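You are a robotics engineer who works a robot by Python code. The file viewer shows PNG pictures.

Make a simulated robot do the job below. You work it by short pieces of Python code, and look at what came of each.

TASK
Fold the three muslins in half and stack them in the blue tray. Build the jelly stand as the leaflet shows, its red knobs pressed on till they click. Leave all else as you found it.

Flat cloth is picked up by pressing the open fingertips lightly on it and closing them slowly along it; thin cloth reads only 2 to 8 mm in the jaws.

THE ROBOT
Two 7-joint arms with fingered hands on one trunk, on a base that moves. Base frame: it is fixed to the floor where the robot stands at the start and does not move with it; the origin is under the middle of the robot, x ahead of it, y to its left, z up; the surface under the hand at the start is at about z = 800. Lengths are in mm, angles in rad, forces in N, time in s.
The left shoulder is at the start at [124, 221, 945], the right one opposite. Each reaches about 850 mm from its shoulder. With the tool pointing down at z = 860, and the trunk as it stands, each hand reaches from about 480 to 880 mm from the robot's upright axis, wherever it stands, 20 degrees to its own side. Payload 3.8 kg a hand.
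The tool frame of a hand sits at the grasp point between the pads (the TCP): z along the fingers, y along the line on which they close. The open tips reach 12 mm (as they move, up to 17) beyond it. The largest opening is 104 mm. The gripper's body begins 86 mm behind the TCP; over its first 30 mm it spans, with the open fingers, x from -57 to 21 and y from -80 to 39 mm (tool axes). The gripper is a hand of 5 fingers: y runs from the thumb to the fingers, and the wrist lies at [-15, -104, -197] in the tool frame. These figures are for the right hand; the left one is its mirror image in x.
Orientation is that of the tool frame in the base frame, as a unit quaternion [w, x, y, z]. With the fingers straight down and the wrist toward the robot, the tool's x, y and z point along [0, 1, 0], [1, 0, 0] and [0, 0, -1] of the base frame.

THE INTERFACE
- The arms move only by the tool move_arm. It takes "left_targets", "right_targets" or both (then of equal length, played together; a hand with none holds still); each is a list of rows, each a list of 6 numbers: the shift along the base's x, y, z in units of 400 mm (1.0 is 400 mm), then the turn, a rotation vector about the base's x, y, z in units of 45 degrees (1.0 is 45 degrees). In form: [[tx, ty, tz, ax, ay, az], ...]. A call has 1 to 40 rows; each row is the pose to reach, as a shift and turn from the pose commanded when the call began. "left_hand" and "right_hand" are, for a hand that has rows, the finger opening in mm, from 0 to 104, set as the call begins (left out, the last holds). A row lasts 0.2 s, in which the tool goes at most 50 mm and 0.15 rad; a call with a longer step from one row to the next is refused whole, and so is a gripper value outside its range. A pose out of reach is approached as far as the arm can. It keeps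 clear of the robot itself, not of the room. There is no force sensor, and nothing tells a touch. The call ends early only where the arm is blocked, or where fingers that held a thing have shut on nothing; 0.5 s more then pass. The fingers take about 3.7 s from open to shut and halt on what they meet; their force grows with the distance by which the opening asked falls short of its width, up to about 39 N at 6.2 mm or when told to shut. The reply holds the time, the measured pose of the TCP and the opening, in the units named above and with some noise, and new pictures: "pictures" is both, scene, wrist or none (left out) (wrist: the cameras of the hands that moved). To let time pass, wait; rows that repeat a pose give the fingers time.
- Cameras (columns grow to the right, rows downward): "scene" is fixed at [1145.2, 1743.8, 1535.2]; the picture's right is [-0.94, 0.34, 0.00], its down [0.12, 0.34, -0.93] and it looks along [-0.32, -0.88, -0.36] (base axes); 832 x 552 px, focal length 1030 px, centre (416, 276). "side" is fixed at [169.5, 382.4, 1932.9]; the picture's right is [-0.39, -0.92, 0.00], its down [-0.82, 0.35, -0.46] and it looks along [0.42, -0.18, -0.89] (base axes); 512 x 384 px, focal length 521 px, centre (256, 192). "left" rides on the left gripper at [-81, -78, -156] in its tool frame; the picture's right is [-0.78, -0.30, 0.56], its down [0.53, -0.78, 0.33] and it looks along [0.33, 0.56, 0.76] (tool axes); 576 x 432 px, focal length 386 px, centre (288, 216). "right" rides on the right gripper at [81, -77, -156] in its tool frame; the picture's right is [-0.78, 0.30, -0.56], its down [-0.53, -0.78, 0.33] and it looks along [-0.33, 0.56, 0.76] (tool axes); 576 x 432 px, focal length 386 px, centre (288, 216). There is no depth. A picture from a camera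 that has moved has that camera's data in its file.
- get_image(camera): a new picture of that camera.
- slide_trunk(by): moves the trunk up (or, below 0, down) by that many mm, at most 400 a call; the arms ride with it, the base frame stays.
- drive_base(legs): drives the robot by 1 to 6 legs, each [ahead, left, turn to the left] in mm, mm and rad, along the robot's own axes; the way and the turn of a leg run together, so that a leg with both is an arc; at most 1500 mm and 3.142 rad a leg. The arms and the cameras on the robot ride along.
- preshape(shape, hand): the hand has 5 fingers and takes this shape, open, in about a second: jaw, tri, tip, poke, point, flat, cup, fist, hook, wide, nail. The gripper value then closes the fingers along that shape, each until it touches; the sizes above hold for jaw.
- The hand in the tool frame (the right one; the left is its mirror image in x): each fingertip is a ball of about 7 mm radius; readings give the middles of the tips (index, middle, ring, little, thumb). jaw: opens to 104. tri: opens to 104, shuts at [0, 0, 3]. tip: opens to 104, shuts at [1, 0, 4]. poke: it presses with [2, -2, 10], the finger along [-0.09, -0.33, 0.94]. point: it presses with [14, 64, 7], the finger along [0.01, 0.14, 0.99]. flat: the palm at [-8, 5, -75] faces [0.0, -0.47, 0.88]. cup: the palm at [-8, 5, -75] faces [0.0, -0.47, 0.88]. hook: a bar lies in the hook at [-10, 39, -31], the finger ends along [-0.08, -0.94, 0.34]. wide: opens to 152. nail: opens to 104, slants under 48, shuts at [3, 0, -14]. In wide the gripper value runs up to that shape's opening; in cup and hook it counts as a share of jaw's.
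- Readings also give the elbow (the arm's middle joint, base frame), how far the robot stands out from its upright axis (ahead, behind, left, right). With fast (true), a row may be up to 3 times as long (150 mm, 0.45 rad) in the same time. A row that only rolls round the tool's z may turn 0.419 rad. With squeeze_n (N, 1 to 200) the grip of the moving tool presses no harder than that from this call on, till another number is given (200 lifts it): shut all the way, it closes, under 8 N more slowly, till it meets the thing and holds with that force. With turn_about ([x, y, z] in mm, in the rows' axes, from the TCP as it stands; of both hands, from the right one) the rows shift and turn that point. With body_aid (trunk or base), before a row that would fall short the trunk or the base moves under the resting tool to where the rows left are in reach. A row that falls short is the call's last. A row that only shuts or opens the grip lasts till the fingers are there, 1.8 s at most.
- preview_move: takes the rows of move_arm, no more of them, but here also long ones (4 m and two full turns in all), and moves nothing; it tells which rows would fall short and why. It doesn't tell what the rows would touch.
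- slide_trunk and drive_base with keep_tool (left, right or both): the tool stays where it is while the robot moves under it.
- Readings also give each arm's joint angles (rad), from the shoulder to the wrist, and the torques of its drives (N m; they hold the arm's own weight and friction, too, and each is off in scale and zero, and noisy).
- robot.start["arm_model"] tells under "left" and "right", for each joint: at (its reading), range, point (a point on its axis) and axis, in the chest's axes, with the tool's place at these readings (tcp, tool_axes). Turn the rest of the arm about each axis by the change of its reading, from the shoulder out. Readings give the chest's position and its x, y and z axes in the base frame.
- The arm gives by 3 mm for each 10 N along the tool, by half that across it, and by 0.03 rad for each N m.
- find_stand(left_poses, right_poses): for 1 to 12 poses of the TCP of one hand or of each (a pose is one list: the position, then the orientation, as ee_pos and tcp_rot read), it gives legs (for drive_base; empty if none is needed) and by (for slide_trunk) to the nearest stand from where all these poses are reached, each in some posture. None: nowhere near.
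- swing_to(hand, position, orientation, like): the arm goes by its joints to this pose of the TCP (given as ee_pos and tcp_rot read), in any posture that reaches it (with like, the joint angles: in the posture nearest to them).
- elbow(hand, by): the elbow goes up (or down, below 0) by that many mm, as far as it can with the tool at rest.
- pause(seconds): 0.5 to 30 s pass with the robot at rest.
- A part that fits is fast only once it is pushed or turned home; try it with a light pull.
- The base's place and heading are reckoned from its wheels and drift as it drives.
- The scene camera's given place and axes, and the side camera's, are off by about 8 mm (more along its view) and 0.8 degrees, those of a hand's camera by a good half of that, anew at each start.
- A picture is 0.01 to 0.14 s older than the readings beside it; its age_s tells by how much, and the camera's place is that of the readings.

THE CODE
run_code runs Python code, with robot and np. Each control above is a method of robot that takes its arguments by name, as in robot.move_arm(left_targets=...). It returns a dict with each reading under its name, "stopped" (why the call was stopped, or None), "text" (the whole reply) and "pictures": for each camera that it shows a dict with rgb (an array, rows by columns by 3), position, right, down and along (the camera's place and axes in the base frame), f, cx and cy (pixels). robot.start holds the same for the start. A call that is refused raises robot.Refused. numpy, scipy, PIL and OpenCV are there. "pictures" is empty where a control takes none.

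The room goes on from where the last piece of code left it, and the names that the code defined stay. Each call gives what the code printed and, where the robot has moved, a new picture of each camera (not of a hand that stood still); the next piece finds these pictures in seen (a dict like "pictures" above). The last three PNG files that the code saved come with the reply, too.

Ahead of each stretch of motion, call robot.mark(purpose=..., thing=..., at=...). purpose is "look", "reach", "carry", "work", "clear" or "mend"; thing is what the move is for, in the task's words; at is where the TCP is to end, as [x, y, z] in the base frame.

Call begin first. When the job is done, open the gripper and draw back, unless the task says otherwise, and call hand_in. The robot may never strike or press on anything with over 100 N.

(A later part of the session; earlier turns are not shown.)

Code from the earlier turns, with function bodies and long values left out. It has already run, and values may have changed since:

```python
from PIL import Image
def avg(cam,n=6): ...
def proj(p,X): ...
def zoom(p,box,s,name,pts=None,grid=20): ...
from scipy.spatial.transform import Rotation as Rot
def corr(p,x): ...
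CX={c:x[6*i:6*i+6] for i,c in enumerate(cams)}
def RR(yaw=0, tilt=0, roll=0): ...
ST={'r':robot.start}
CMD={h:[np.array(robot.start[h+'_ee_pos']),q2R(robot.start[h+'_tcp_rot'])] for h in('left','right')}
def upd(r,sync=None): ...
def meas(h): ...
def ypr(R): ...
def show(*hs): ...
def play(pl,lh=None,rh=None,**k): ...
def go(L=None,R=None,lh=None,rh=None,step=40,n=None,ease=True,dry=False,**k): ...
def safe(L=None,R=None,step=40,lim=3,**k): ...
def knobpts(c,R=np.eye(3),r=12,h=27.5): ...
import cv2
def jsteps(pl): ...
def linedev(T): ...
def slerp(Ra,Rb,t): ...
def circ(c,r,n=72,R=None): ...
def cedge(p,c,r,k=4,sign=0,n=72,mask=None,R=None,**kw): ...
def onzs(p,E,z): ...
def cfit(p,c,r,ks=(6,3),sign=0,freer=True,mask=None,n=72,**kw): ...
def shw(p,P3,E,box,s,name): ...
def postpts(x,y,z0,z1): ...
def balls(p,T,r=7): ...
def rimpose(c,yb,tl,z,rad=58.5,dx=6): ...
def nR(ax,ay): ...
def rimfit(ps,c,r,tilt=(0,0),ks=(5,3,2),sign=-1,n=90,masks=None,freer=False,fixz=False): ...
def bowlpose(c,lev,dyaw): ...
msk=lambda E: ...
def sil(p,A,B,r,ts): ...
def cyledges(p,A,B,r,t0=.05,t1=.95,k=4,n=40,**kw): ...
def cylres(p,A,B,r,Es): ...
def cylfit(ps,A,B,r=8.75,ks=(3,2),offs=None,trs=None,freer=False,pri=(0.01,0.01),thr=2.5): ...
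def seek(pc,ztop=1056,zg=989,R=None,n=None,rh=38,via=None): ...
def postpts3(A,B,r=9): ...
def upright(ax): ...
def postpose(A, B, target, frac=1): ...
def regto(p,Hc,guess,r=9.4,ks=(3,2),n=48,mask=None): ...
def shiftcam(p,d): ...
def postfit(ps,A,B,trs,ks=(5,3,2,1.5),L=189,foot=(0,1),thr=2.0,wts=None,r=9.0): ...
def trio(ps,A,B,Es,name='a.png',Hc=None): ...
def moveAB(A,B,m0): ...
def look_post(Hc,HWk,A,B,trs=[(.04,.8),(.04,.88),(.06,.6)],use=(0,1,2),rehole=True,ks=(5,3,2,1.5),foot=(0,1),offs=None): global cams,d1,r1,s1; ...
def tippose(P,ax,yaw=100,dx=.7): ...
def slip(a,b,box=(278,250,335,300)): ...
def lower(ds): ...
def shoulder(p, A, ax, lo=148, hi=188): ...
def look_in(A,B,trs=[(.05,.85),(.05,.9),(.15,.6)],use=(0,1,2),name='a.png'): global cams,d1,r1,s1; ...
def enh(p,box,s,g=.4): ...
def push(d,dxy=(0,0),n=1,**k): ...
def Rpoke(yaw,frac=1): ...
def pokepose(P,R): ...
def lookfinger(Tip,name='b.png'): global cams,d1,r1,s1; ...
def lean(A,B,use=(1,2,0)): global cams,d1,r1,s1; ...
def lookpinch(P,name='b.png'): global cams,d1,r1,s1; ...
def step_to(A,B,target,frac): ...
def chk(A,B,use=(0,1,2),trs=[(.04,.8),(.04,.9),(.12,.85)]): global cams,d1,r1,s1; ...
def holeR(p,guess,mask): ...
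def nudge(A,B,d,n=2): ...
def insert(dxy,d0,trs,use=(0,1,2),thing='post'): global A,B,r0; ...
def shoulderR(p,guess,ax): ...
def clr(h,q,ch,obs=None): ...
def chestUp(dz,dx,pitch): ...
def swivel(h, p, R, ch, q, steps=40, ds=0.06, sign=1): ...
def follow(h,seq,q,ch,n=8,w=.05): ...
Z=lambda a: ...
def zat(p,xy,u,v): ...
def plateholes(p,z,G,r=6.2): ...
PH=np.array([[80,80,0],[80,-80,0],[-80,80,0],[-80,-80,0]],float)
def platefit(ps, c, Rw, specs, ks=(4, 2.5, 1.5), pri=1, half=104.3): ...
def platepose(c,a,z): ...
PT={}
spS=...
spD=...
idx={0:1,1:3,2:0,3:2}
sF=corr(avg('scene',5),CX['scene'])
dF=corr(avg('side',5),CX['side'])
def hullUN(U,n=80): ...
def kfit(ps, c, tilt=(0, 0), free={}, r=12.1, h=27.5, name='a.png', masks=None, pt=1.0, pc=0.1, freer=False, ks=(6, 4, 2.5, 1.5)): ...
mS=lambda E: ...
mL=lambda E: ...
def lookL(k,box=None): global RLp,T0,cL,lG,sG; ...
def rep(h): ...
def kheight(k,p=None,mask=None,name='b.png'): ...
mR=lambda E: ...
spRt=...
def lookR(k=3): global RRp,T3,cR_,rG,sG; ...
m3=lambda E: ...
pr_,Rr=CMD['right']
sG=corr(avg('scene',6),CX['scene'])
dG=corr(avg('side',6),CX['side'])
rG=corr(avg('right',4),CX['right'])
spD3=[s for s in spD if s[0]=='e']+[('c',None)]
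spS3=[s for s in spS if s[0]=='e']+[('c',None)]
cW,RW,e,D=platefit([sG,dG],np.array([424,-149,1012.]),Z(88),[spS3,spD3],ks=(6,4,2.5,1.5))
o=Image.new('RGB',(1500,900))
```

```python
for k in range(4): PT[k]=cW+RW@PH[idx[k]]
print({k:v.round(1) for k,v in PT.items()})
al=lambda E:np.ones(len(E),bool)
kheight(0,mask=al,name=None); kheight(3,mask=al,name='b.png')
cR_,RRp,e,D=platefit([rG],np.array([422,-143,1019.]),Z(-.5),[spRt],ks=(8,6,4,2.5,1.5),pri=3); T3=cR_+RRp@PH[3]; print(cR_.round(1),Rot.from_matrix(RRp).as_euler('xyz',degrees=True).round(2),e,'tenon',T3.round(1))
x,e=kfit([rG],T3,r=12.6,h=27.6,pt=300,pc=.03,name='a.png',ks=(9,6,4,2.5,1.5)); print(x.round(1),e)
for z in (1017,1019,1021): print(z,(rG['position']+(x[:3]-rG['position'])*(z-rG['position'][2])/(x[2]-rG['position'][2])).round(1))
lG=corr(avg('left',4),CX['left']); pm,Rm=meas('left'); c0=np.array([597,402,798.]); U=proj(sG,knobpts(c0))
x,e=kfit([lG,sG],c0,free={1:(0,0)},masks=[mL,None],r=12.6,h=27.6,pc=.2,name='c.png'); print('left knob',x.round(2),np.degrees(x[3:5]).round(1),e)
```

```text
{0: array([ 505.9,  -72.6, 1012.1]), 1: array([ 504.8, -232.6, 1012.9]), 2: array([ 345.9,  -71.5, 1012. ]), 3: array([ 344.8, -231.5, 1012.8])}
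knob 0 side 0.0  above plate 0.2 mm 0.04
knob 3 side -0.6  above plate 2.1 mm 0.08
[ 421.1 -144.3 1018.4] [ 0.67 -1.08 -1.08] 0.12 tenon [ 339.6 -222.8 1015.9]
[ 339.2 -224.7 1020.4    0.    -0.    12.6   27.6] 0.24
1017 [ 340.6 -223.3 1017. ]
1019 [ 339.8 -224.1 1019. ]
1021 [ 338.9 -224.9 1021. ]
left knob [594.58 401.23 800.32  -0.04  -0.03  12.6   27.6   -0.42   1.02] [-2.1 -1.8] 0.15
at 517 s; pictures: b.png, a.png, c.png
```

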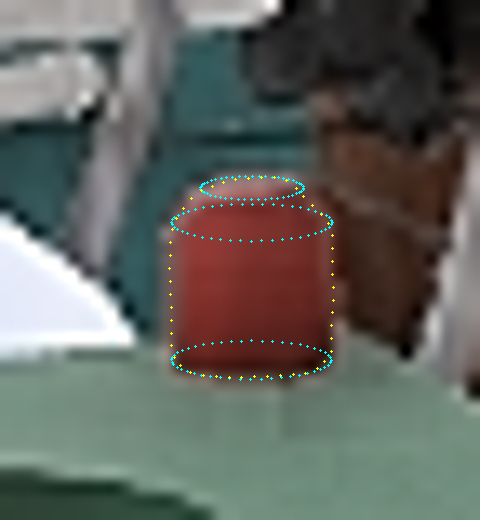

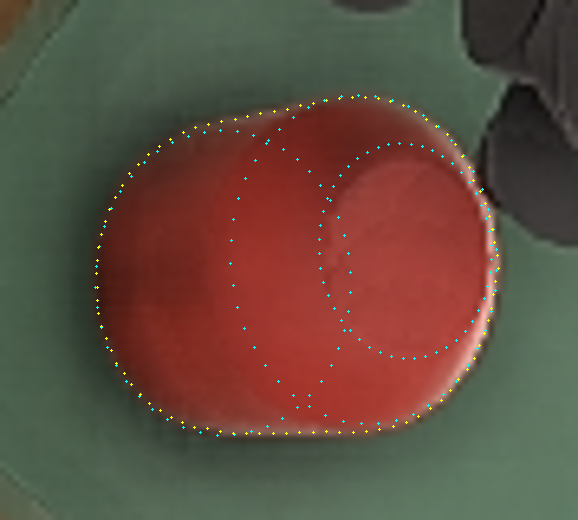

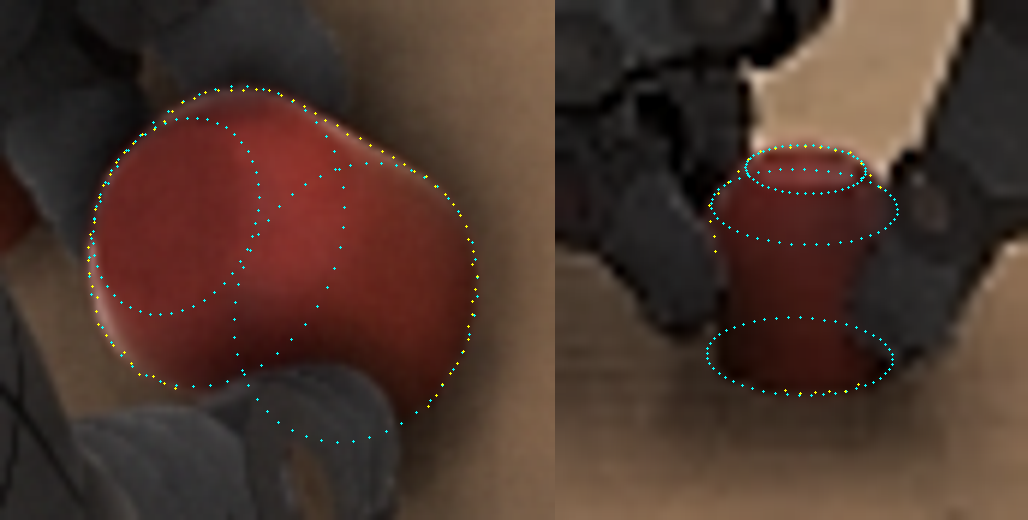

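```python
Rq=Rpoke(100); bP=np.array([2.4,1,3.8]); K3=np.array([339.6,-224.2,1047.3])
pq=K3+[0,0,7+22]-Rq@bP; print(pq, ypr(Rq))
pl_,Rl=CMD['left']
Lw=[(pl_+[0,0,50],Rl),(np.array([560,300,1010.]),Rl),(np.array([535,170,1100.]),Rl)]
pr_,Rr=CMD['right']; Rw=[(pr_+(pq-pr_)*t+[0,0,e_],slerp(Rr,Rq,t)) for t,e_ in((.15,3),(.7,2),(1,0))]
if safe(Lw,Rw):
    robot.mark(purpose='mend',thing='red knob',at=list(pq))
    r=go(L=Lw,R=Rw); r=upd(robot.preshape(shape='poke',hand='right')); show('left','right'); print(r['right_fingertips'])
```

```text
[ 342.65052535 -225.85623363 1079.32509261] [99.1 19.3  5.5]
clear {} ikerr {'left': np.float64(0.0), 'right': np.float64(0.0)} {'left': array([ 1.68,  0.85, -0.73,  1.83,  1.65, -1.64,  0.  ]), 'right': array([ 2.15,  1.63, -1.42,  2.06,  2.75, -1.63, -0.96])}
left [ 534.1  169.9 1100.6] ypr [-54.9   2.2   2. ] gap 17.0 dev [-0.9 -0.1  0.6] q [1.628, 0.815, -0.653, 1.84, 1.616, -1.679, 0.012] tq [10.89, 0.33, 9.88, 0.17, -0.03, 0.5, 0.03] elbow [329.0, 444.1, 1059.0]
right [ 342.6 -226.3 1079.4] ypr [99.  19.3  5.4] gap 0.0 dev [-0.1 -0.4  0.1] q [2.217, 1.63, -1.482, 2.058, 2.749, -1.635, -0.963] tq [5.31, -3.03, 5.93, -1.4, 0.84, 0.48, -0.19] elbow [129.0, -492.9, 1080.0]
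base [39.7, 20.1, 0.001] chest [78.2, 21.4, 1081.6] t 521.5
[[1.9, 3.9, 3.5], [-9.2, -3.4, -44.2], [-24.7, -6.3, -50.4], [-38.1, -8.9, -57.3], [9.1, 0.2, -38.7]]
at 521 s; pictures: scene, right, left, side
```

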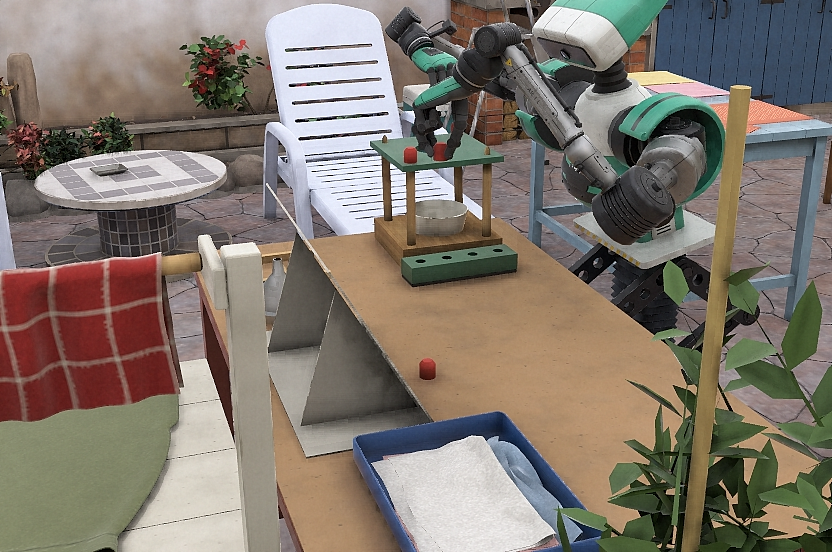

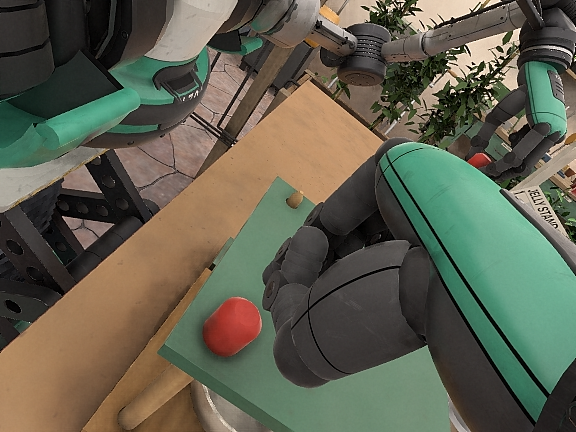

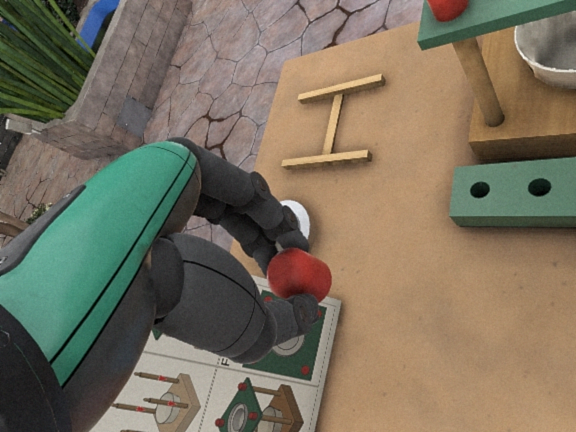

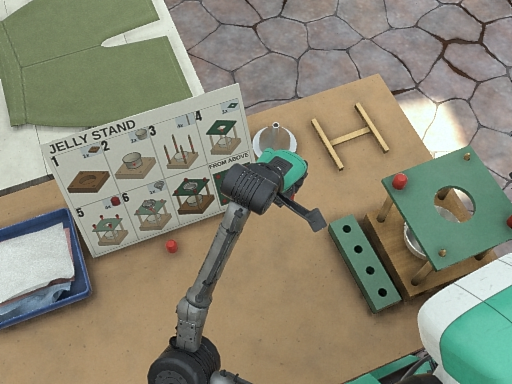

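```python
rG=corr(avg('right',4),CX['right'])
x,e=kfit([rG],K3-[0,0,27.6],r=12.6,h=27.6,pt=300,pc=.03,name='b.png',ks=(9,6,4,2.5,1.5)); print(x.round(1),e)
for z in (1018,1020,1022): print(z,(rG['position']+(x[:3]-rG['position'])*(z-rG['position'][2])/(x[2]-rG['position'][2])).round(1))
Kb=rG['position']+(x[:3]-rG['position'])*(1020-rG['position'][2])/(x[2]-rG['position'][2]); K3=Kb+[0,0,27.6]
pq=K3+[.8,-.5,7+3]-Rq@bP; pl_,Rl=CMD['left']
if np.linalg.norm(K3[:2]-[339.6,-224.2])<5 and safe([(np.array([585,120,1125.]),Rl)],[(pq,Rq)]):
    robot.mark(purpose='reach',thing='red knob',at=list(pq))
    r=go(L=[(np.array([585,120,1125.]),Rl)],R=[(pq,Rq)],n=4); show('right'); print(r['right_fingertips'])
    rG=corr(avg('right',4),CX['right']); sG=corr(avg('scene',6),CX['scene']); p0,R=meas('right'); T=np.array(r['right_fingertips'])@R.T+p0; print(T[0]-K3)
    a=shw(rG,balls(rG,T[[0]])+[circ(K3,8,24)],None,(205,240,325,350),6.3,None)
    u,v=proj(sG,np.r_[PT[3][:2],1040]); b=Image.fromarray(sG['rgb']).crop((int(u)-20,int(v)-24,int(u)+20,int(v)+20)).resize((636,700),Image.BICUBIC)
    o=Image.new('RGB',(1400,700)); o.paste(a,(0,0)); o.paste(b,(760,0)); o.save('a.png'); kheight(3,mask=al,name=None)
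```

```text
[ 340.3 -224.9 1021.     0.    -0.    12.6   27.6] 0.16
1018 [ 341.  -222.7 1018. ]
1020 [ 340.5 -224.2 1020. ]
1022 [ 340.1 -225.6 1022. ]
clear {} ikerr {'left': np.float64(0.0), 'right': np.float64(0.0)} {'left': array([ 1.81,  0.61, -0.82,  1.57,  1.55, -1.64, -0.02]), 'right': array([ 2.17,  1.65, -1.5 ,  2.08,  2.72, -1.61, -1.01])}
right [ 344.3 -226.4 1060.5] ypr [99.  19.3  5.2] gap 0.0 dev [-0.1 -0.1 -0.1] q [2.183, 1.655, -1.503, 2.084, 2.723, -1.613, -1.009] tq [4.99, -2.43, 6.1, -1.2, 0.84, 0.43, -0.23] elbow [122.9, -493.1, 1076.9]
base [39.7, 20.1, 0.001] chest [78.2, 21.3, 1081.6] t 522.7
[[1.8, -0.6, 3.5], [-9.6, -3.9, -46.3], [-24.4, -6.7, -54.8], [-37.2, -8.7, -62.4], [5.8, -3.1, -41.5]]
[ 1.58336144 -2.02503748  9.56676641]
knob 3 side -0.5  above plate 2.0 mm 0.11
at 523 s; pictures: scene, right, left, side, b.png, a.png
```

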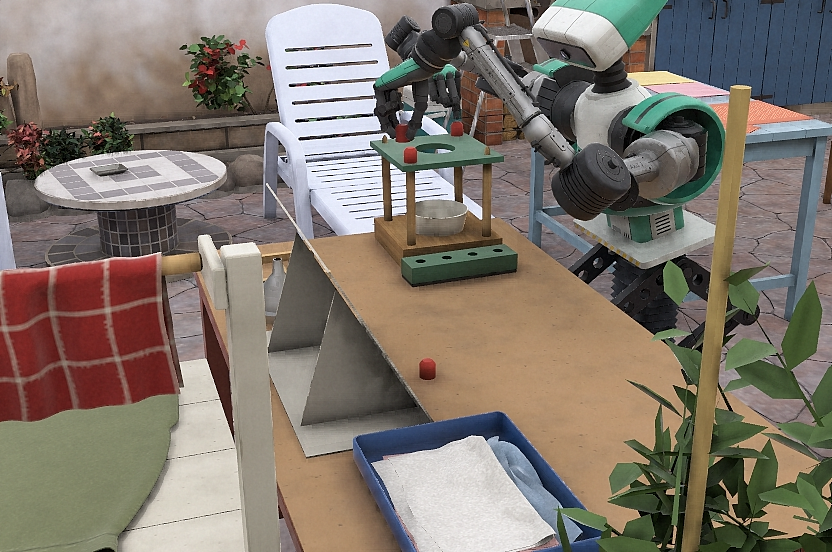

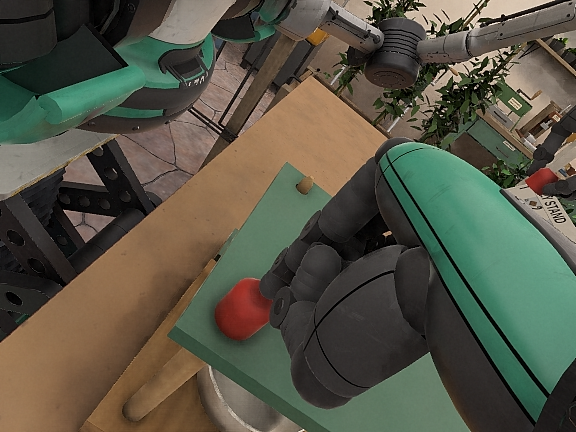

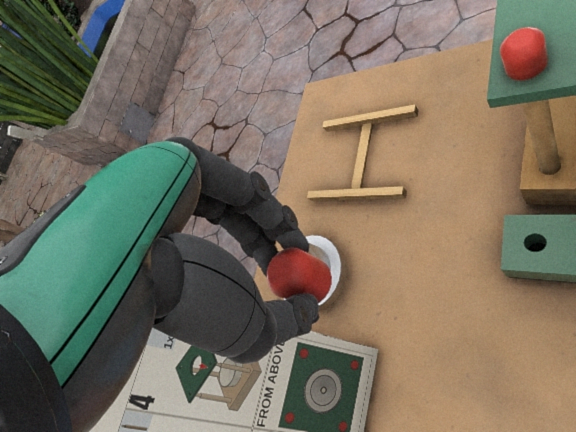

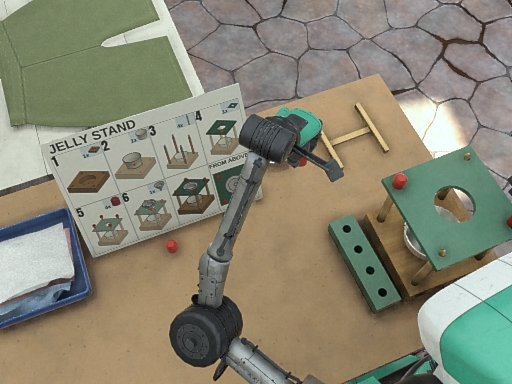

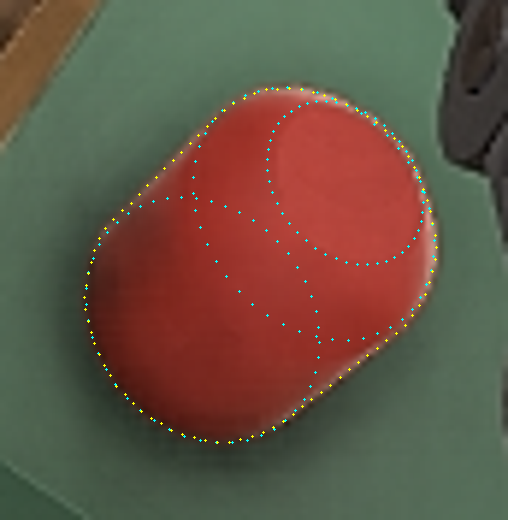

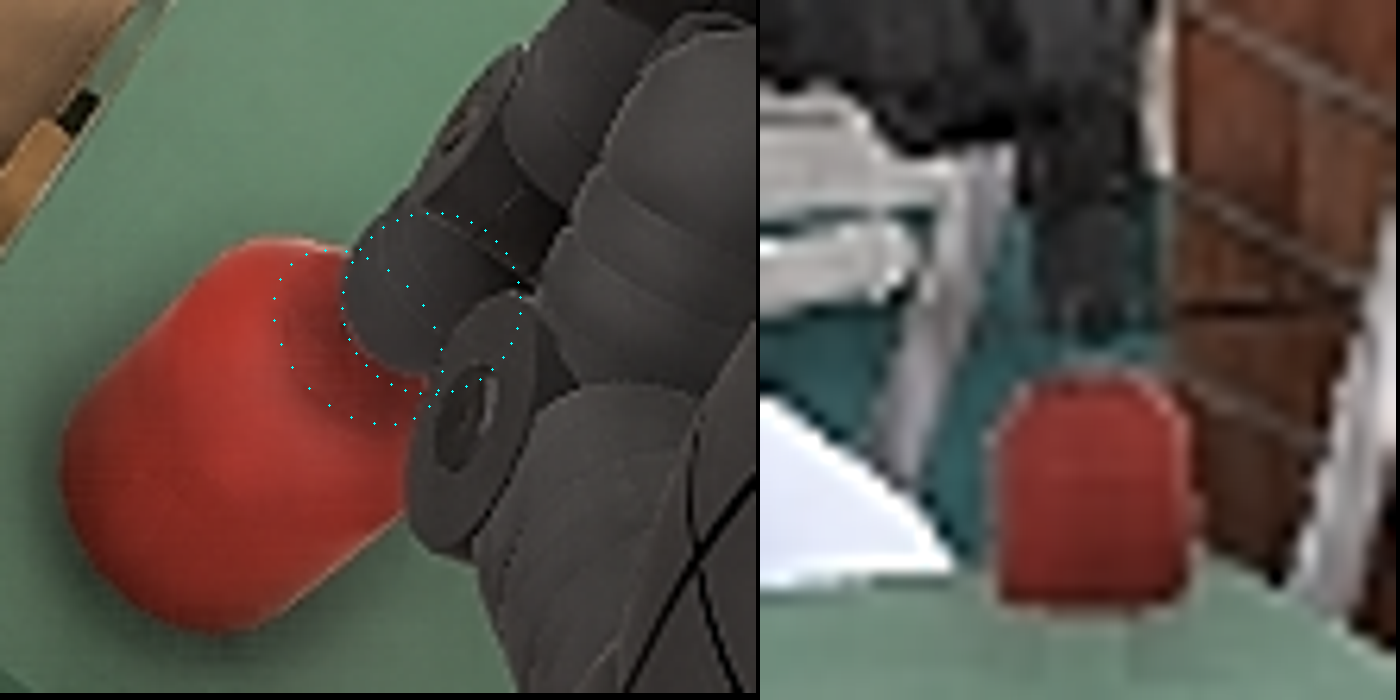

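```python
r0=ST['r']; pr_,Rr=CMD['right']
robot.mark(purpose='work',thing='red knob',at=list(pr_-[0,0,7]))
r=play({'right':[(pr_+[-.3+.08*d,1.6+.08*d,-d],Rr) for d in (3,6,10,14)]})
def lookQ(k=3):
    global rG,sG
    rG=corr(avg('right',3),CX['right']); sG=corr(avg('scene',6),CX['scene']); p0,R=meas('right'); T=np.array(ST['r']['right_fingertips'])@R.T+p0; print('ball-top',(T[0]-K3).round(1))
    a=shw(rG,balls(rG,T[[0]])+[circ(K3,8,24)],None,(205,240,325,350),6.3,None)
    u,v=proj(sG,np.r_[PT[k][:2],1040]); b=Image.fromarray(sG['rgb']).crop((int(u)-20,int(v)-24,int(u)+20,int(v)+20)).resize((636,700),Image.BICUBIC)
    o=Image.new('RGB',(1400,700)); o.paste(a,(0,0)); o.paste(b,(760,0)); o.save('a.png'); kheight(k,mask=al,name=None)
rep('right'); lookQ()
```

```text
None right [ 344.8 -223.9 1053.5] dev [-0.4 -0.3  6.9] gap 0.0 F [-0.7  0.6 16.9] [[1.8, 4.4, 3.6], [-9.6, -3.9, -46.3], [5.8, -3.1, -41.5]]
ball-top [1.3 5.2 4.2]
knob 3 side 1.8  above plate -0.8 mm 0.08
at 524 s; pictures: scene, right, side, a.png
```

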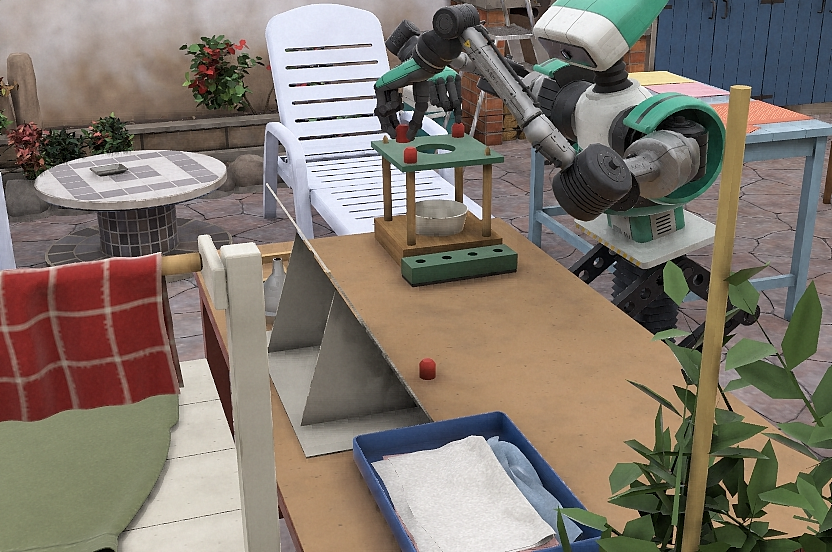

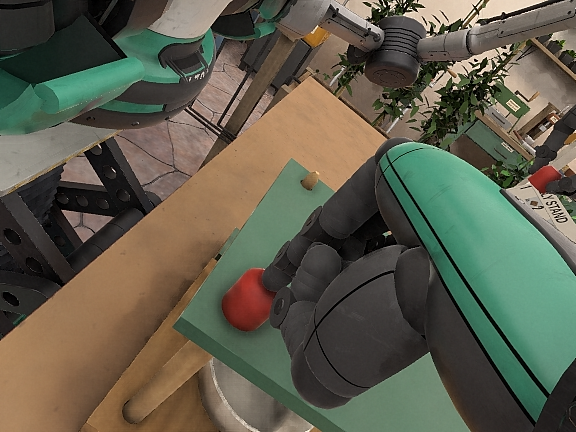

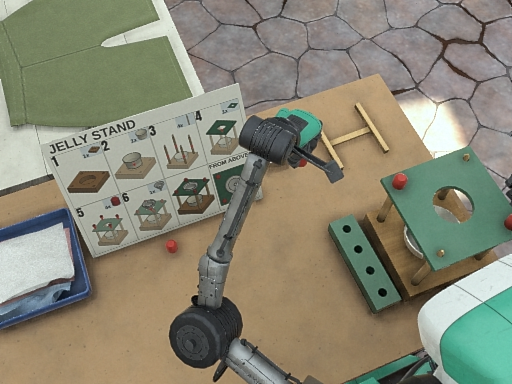

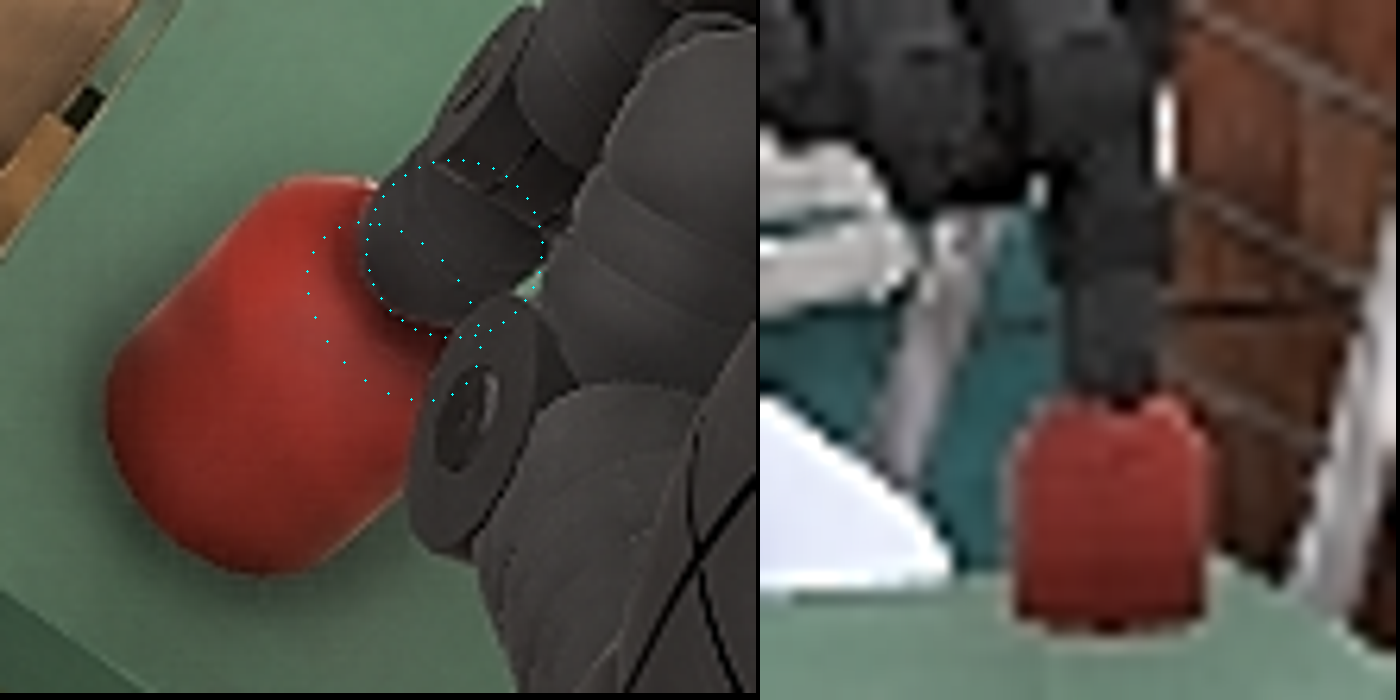

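```python
pr_,Rr=CMD['right']
r=play({'right':[(pr_+[.2*d,-.75*d,-d],Rr) for d in (2,4,5.5)]})
rep('right'); lookQ()
```

```text
None right [ 344.6 -226.3 1053.1] dev [-1.7  1.4 12. ] gap 0.0 F [-1.4  0.9 29.9] [[1.8, 4.4, 3.6], [-9.6, -3.9, -46.3], [5.8, -3.1, -41.5]]
ball-top [1.1 2.8 3.8]
knob 3 side 0.7  above plate -0.2 mm 0.13
at 525 s; pictures: scene, side, a.png
```

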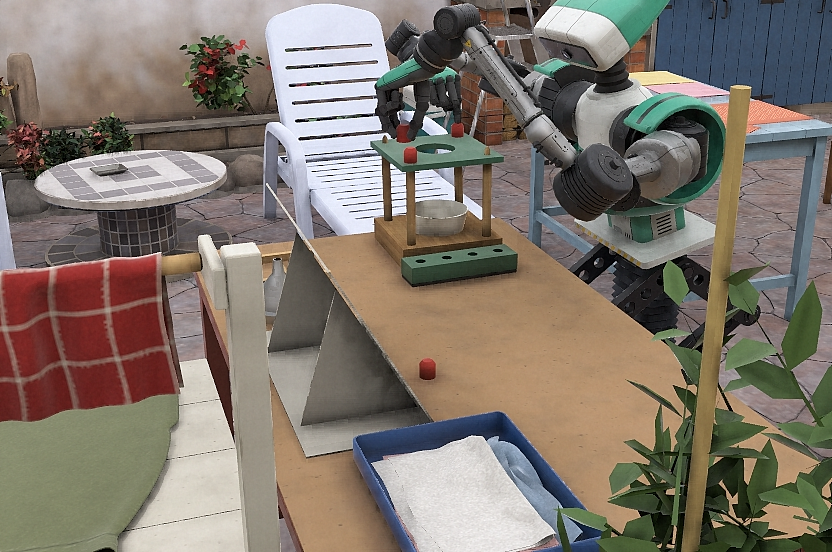

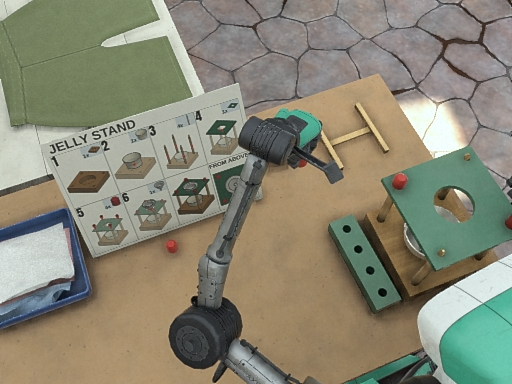

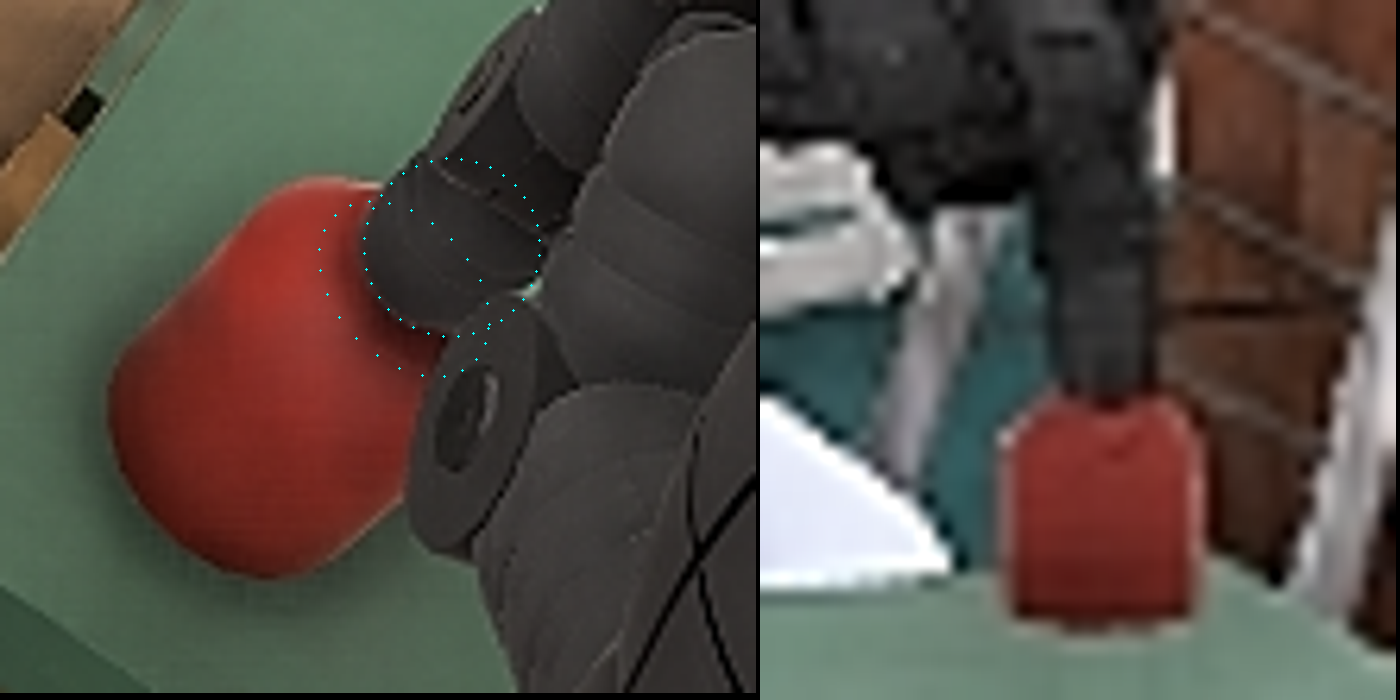

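```python
pr_,Rr=CMD['right']; pm=meas('right')[0]
RH2=RR(100,0,0)
robot.mark(purpose='clear',thing='red knob',at=[341,-224,1078])
r=go(R=[(np.r_[pm[:2]+[-.3,.3],1056],Rr),(np.r_[pm[:2],1066],slerp(Rr,RH2,.15)),(np.array([341,-223.5,1078.]),RH2)],n=6)
rep('right')
sG=corr(avg('scene',6),CX['scene']); dG=corr(avg('side',6),CX['side']); rG=corr(avg('right',4),CX['right'])
x,e=kfit([rG],K3-[0,0,28.6],r=12.6,h=27.6,pt=300,pc=.03,name='a.png',ks=(9,6,4,2.5,1.5)); print(x.round(1),e)
kheight(3,mask=al); kheight(0,mask=al,name=None)
```

```text
None right [ 341.3 -224.1 1078.5] dev [ 0.3 -0.6  0.5] gap 0.0 F [-1.8  1.3 -0.8] [[3.1, -2.5, 2.2], [-9.6, -3.9, -46.3], [5.8, -3.1, -41.5]]
[ 337.8 -222.1 1020.     0.    -0.    12.6   27.6] 0.12
knob 3 side 2.3  above plate 0.5 mm 0.06
knob 0 side 0.1  above plate 0.4 mm 0.06
at 527 s; pictures: scene, right, side, a.png, b.png
```

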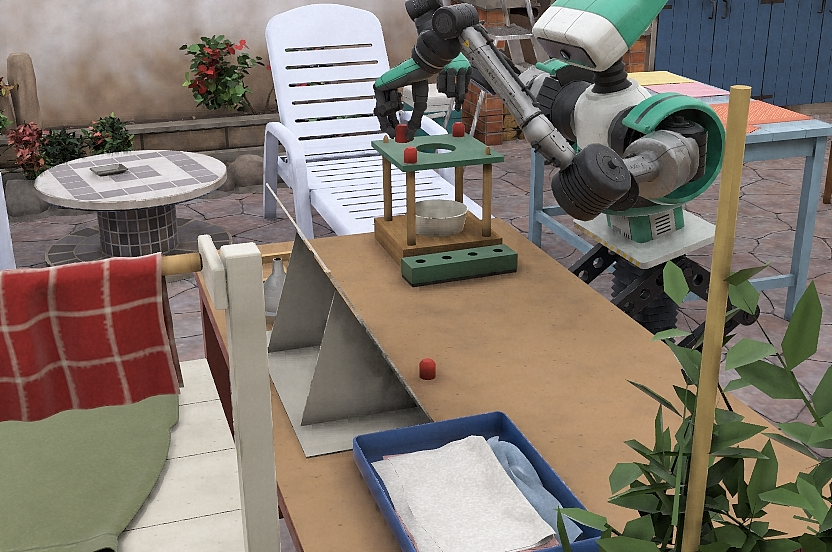

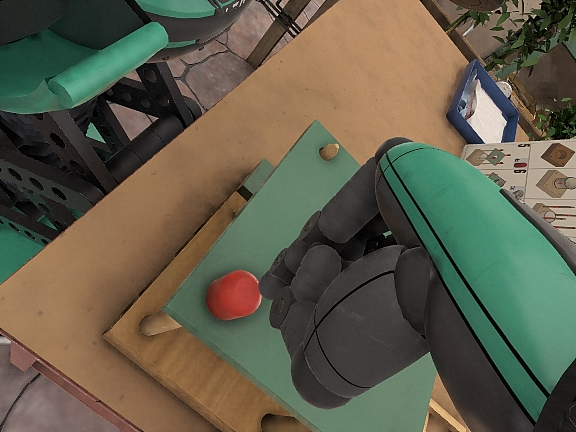

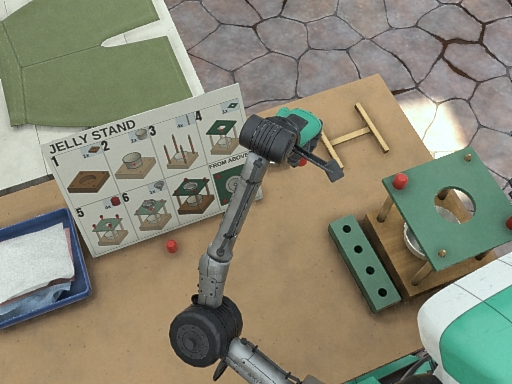

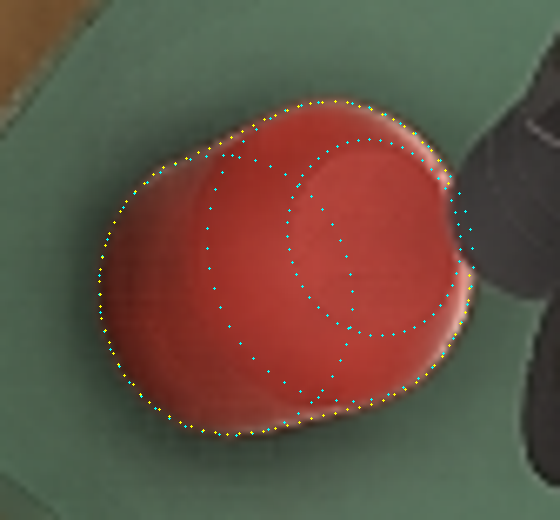

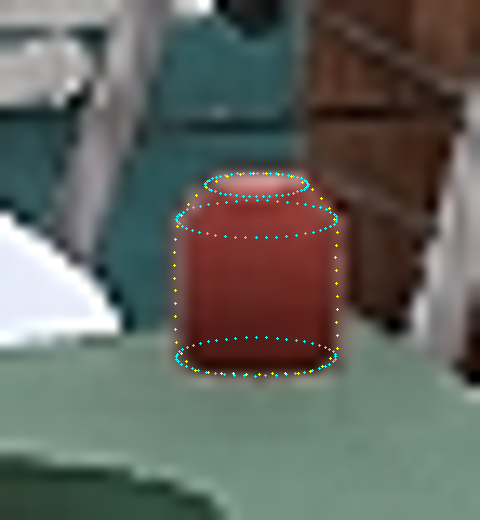

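```python
pk=np.array([338.2,-221.2,1040.5])-RH2@[0,-1,0]
robot.mark(purpose='reach',thing='red knob',at=list(pk))
r=upd(robot.preshape(shape='tri',hand='right'))
r=go(R=[(pk+[0,0,15],RH2),(pk,RH2)],n=7,rh=38); show('right'); print(r['right_fingertips'])
rG=corr(avg('right',4),CX['right']); p0,R=meas('right'); T=np.array(ST['r']['right_fingertips'])@R.T+p0
x,e=kfit([rG],pk-[0,1,21.5],r=12.6,h=27.6,pt=300,pc=.05,name=None,ks=(6,4,2.5,1.5)); print(x.round(1),e,(R.T@(x[:3]-p0)).round(1))
shw(rG,balls(rG,T[[0,1,4]])+[knobpts(x[:3],r=12.6)],None,(200,190,360,380),4,'b.png')
```

```text
right [ 338.2 -220.5 1039.9] ypr [99.8 -0.  -0.1] gap 37.6 dev [ 0.2 -0.3 -0.6] q [2.187, 1.607, -1.381, 2.239, 2.482, -1.634, -0.876] tq [4.7, -2.46, 5.44, -1.91, 0.55, 0.52, -0.2] elbow [134.0, -492.0, 1085.1]
base [39.7, 20.1, 0.001] chest [77.9, 21.4, 1081.6] t 529.9
[[9.1, 26.4, 3.6], [-8.3, 26.3, 3.8], [-25.2, -6.0, -56.3], [-35.9, -9.3, -62.1], [-0.2, -27.0, 2.5]]
[ 337.3 -221.7 1018.7    0.    -0.    12.6   27.6] 0.15 [ 1.2 -1.  21.2]
at 530 s; pictures: scene, right, side, b.png
```

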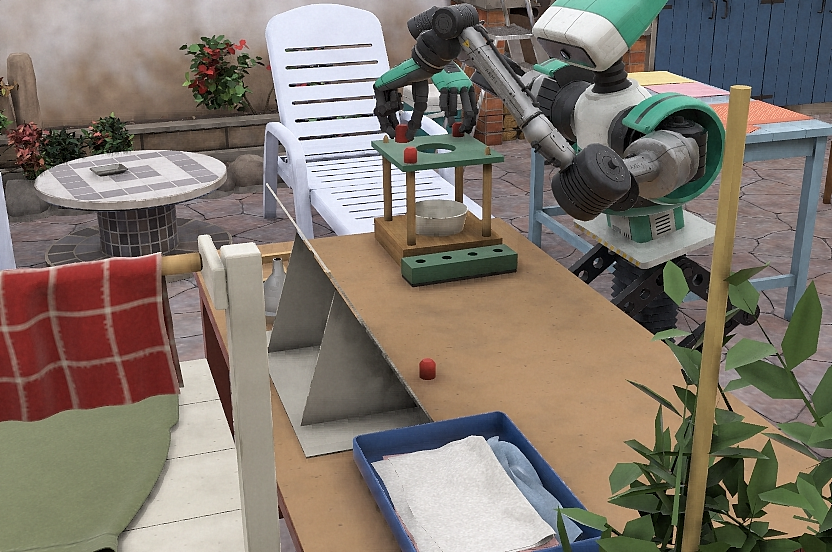

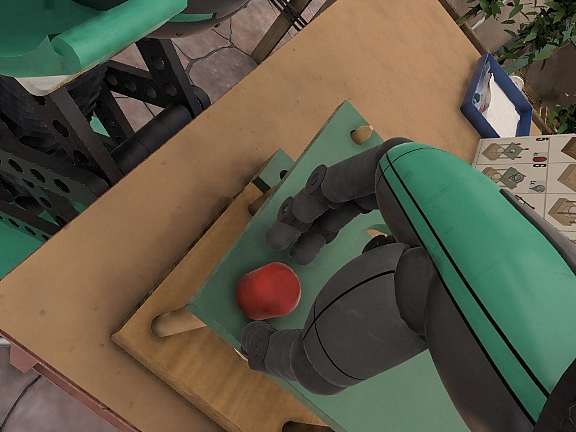

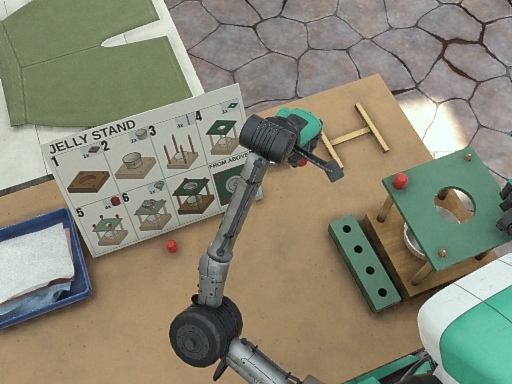

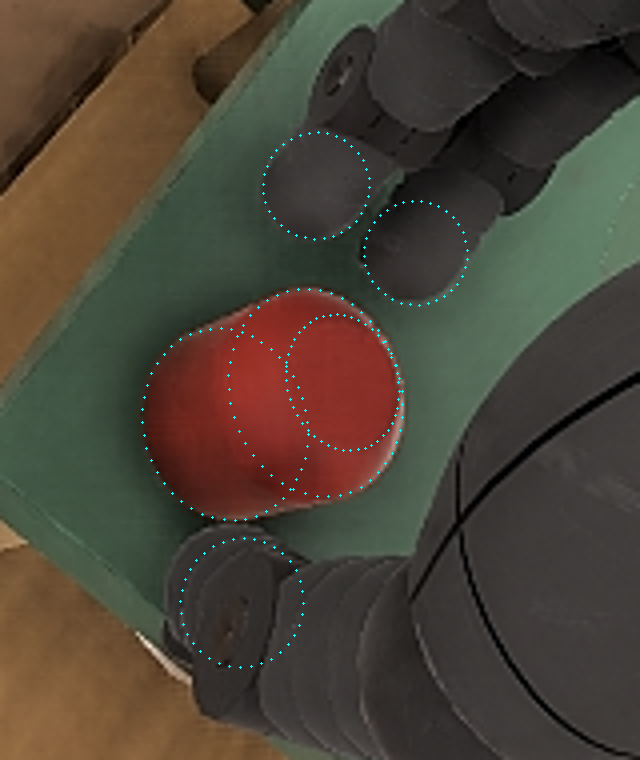

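```python
robot.mark(purpose='work',thing='red knob',at=list(pk+[0,0,3]))
pr_,Rr=CMD['right']
r=play({'right':[(pr_+[-.4,0,0],Rr)]*3},rh=0,squeeze_n=14); r0=r; rep('right')
m3=lambda E:(E[:,0]<457)|(E[:,1]>proj(sG,np.r_[PT[3][:2],1017])[1])
sG=corr(avg('scene',6),CX['scene']); kheight(3,mask=m3,name=None)
pr_,Rr=CMD['right']
r=play({'right':[(pr_+[-.3,0,d],Rr) for d in (2,3.8,3.8)]}); rep('right')
sG=corr(avg('scene',6),CX['scene']); kheight(3,mask=m3)
```

```text
None right [ 338.  -220.4 1040. ] dev [ 0.4 -0.2 -0.5] gap 16.2 F [-0. -0. -0.] [[9.5, 12.9, 3.8], [-9.3, 15.7, 4.5], [0.5, -19.1, 2.3]]
knob 3 side 1.6  above plate 0.5 mm 0.09
None right [ 337.6 -220.3 1043.4] dev [ 0.3 -0.1 -0.9] gap 16.4 F [ 0.2  0.4 -3.2] [[9.5, 12.9, 3.8], [-9.3, 15.7, 4.5], [0.5, -19.1, 2.3]]
knob 3 side 1.7  above plate 2.9 mm 0.06
at 533 s; pictures: scene, right, side, b.png
```

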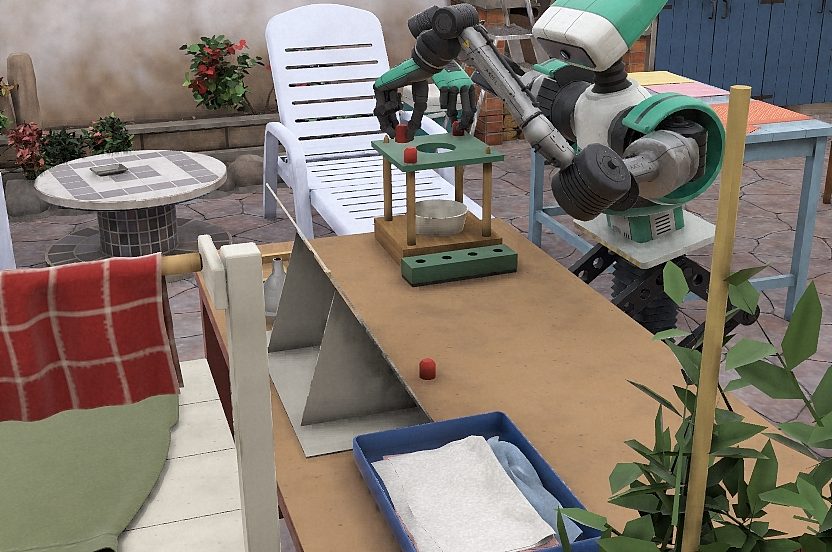

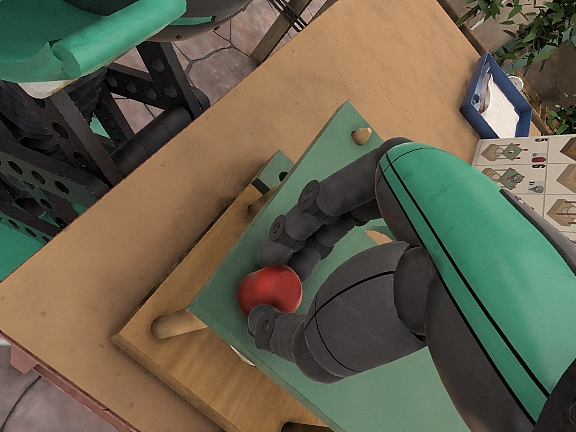

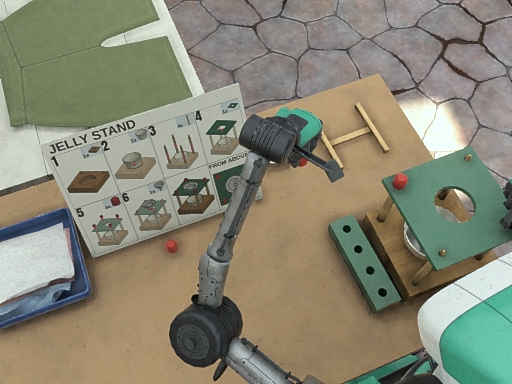

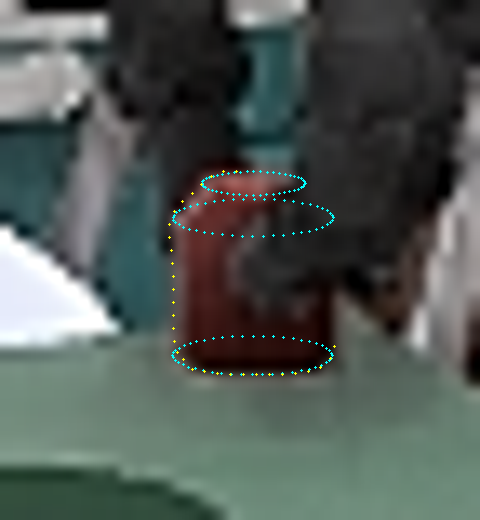

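```python
rH=corr(avg('right',5),CX['right']); dH=corr(avg('side',6),CX['side']); sH=corr(avg('scene',8),CX['scene'])
for nm,p in (('before',rG),('after',rH)):
    c_,R_,e,D=platefit([p],np.array([420,-142,1019.]),Z(-1),[spRt],ks=(8,6,4,2.5,1.5),pri=3); print(nm,c_.round(1),Rot.from_matrix(R_).as_euler('xyz',degrees=True).round(2),e,(c_+R_@PH[3]).round(1))
o=Image.new('RGB',(1440,900)); [o.paste(Image.fromarray(p['rgb']).crop((100,240,280,360)).resize((720,480),Image.BICUBIC),(720*i,0)) for i,p in enumerate((rG,rH))]
sP=seen['scene']
o.paste(Image.fromarray(sH['rgb']).crop((430,112,502,154)).resize((720,420),Image.BICUBIC),(720,480)); o.paste(Image.fromarray(sF['rgb']).crop((430,112,502,154)).resize((720,420),Image.BICUBIC),(0,480)); o.save('a.png')
cW2,RW2,e,D=platefit([sH,dH],cW,RW,[spS3,spD3],ks=(4,2.5,1.5)); print(cW2.round(1),Rot.from_matrix(RW2@Z(-87.2)).as_euler('xyz',degrees=True).round(2),e,[(cW2+RW2@PH[idx[k]]).round(1) for k in range(4)])
```

```text
before [ 419.1 -140.5 1012.4] [ 2.    0.35 -0.72] 0.16 [ 338.1 -219.5 1010.1]
after [ 418.1 -142.  1016.3] [ 1.33  0.83 -1.75] 0.11 [ 335.7 -219.5 1015.6]
[ 424.2 -151.6 1013.5] [-0.15  0.72  1.73] 0.14 [array([ 505.6,  -73.1, 1012.2]), array([ 502.7, -233. , 1012.7]), array([ 345.7,  -70.1, 1014.2]), array([ 342.7, -230.1, 1014.7])]
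at 533 s; pictures: a.png
```

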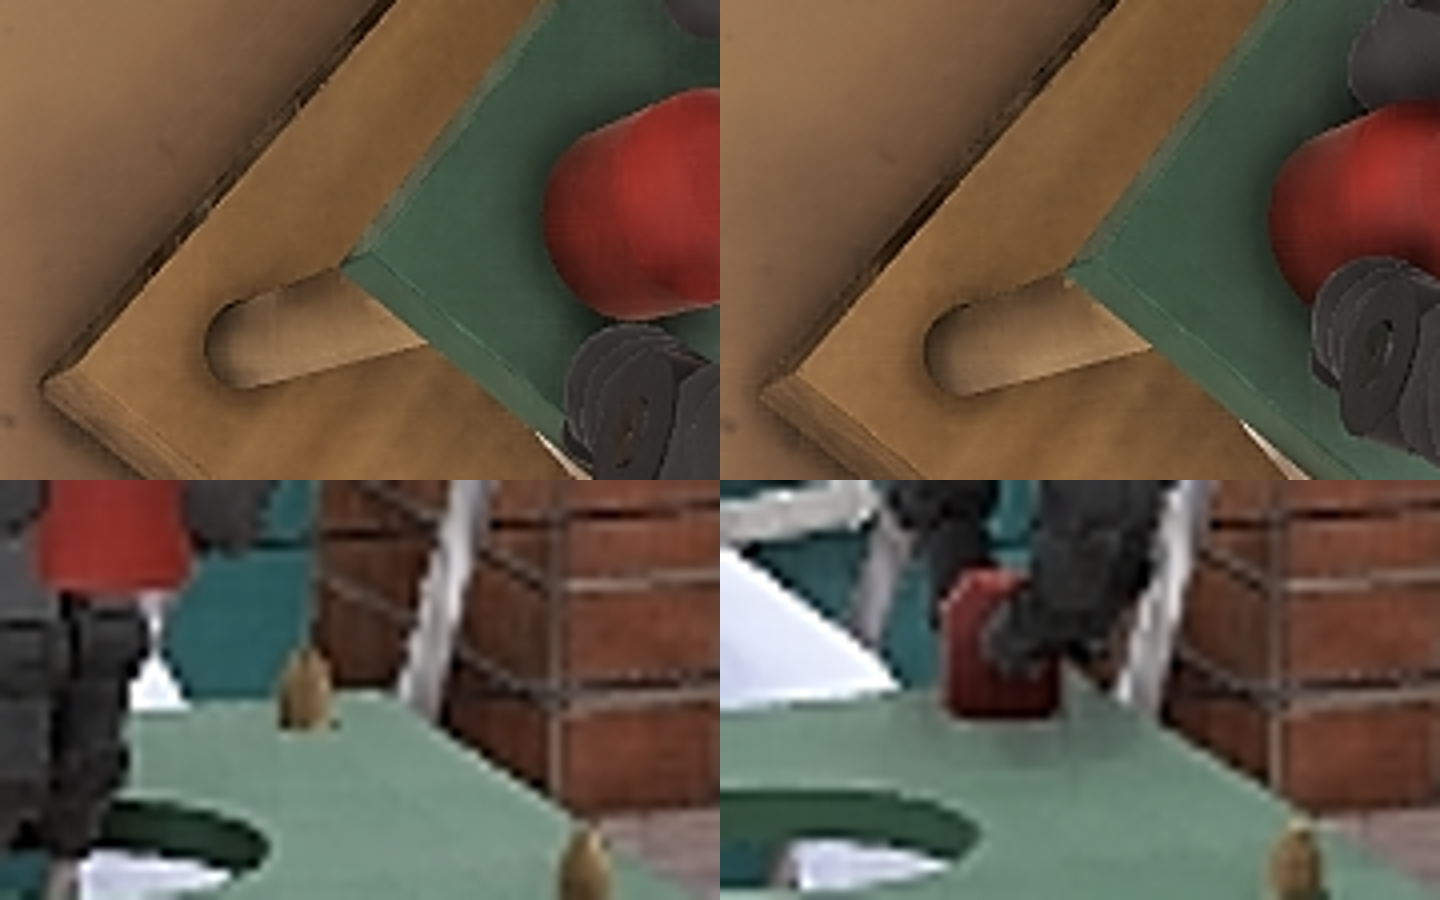

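```python
sPrev=seen['scene']
def vshift(a,b,box):
    x0,y0,x1,y1=box; f=lambda p:cv2.resize(p['rgb'].astype(np.float32).mean(2)[y0-4:y1+4,x0-4:x1+4],None,fx=8,fy=8,interpolation=cv2.INTER_CUBIC)
    A_,B_=f(a),f(b); c=cv2.matchTemplate(B_,A_[32:-32,32:-32],cv2.TM_CCOEFF_NORMED); j,i=np.unravel_index(c.argmax(),c.shape); return round((i-32)/8,2),round((j-32)/8,2),round(float(c.max()),2)
o=Image.new('RGB',(1500,1000))
for i,p in enumerate((sF,sH)):
    o.paste(Image.fromarray(p['rgb']).crop((430,135,520,255)).resize((750,1000),Image.BICUBIC),(750*i,0))
o.save('a.png')
for nm,b in (('board near-left corner',(484,228,506,244)),('post4 foot',(480,226,495,239)),('post1 foot',(403,236,420,249)),('tenon H3',(481,143,495,158)),('plate corner H3',(494,153,508,166)),('knob H1',(403,148,418,166))): print(nm,vshift(sF,sH,b))
```

```text
board near-left corner (np.float64(-0.38), np.float64(-0.25), 0.97)
post4 foot (np.float64(-0.25), np.float64(-0.12), 0.95)
post1 foot (np.float64(0.0), np.float64(0.0), 0.98)
tenon H3 (np.float64(0.12), np.float64(-1.38), 0.74)
plate corner H3 (np.float64(-0.75), np.float64(-2.12), 0.92)
knob H1 (np.float64(0.5), np.float64(0.12), 0.48)
at 533 s; pictures: a.png
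```

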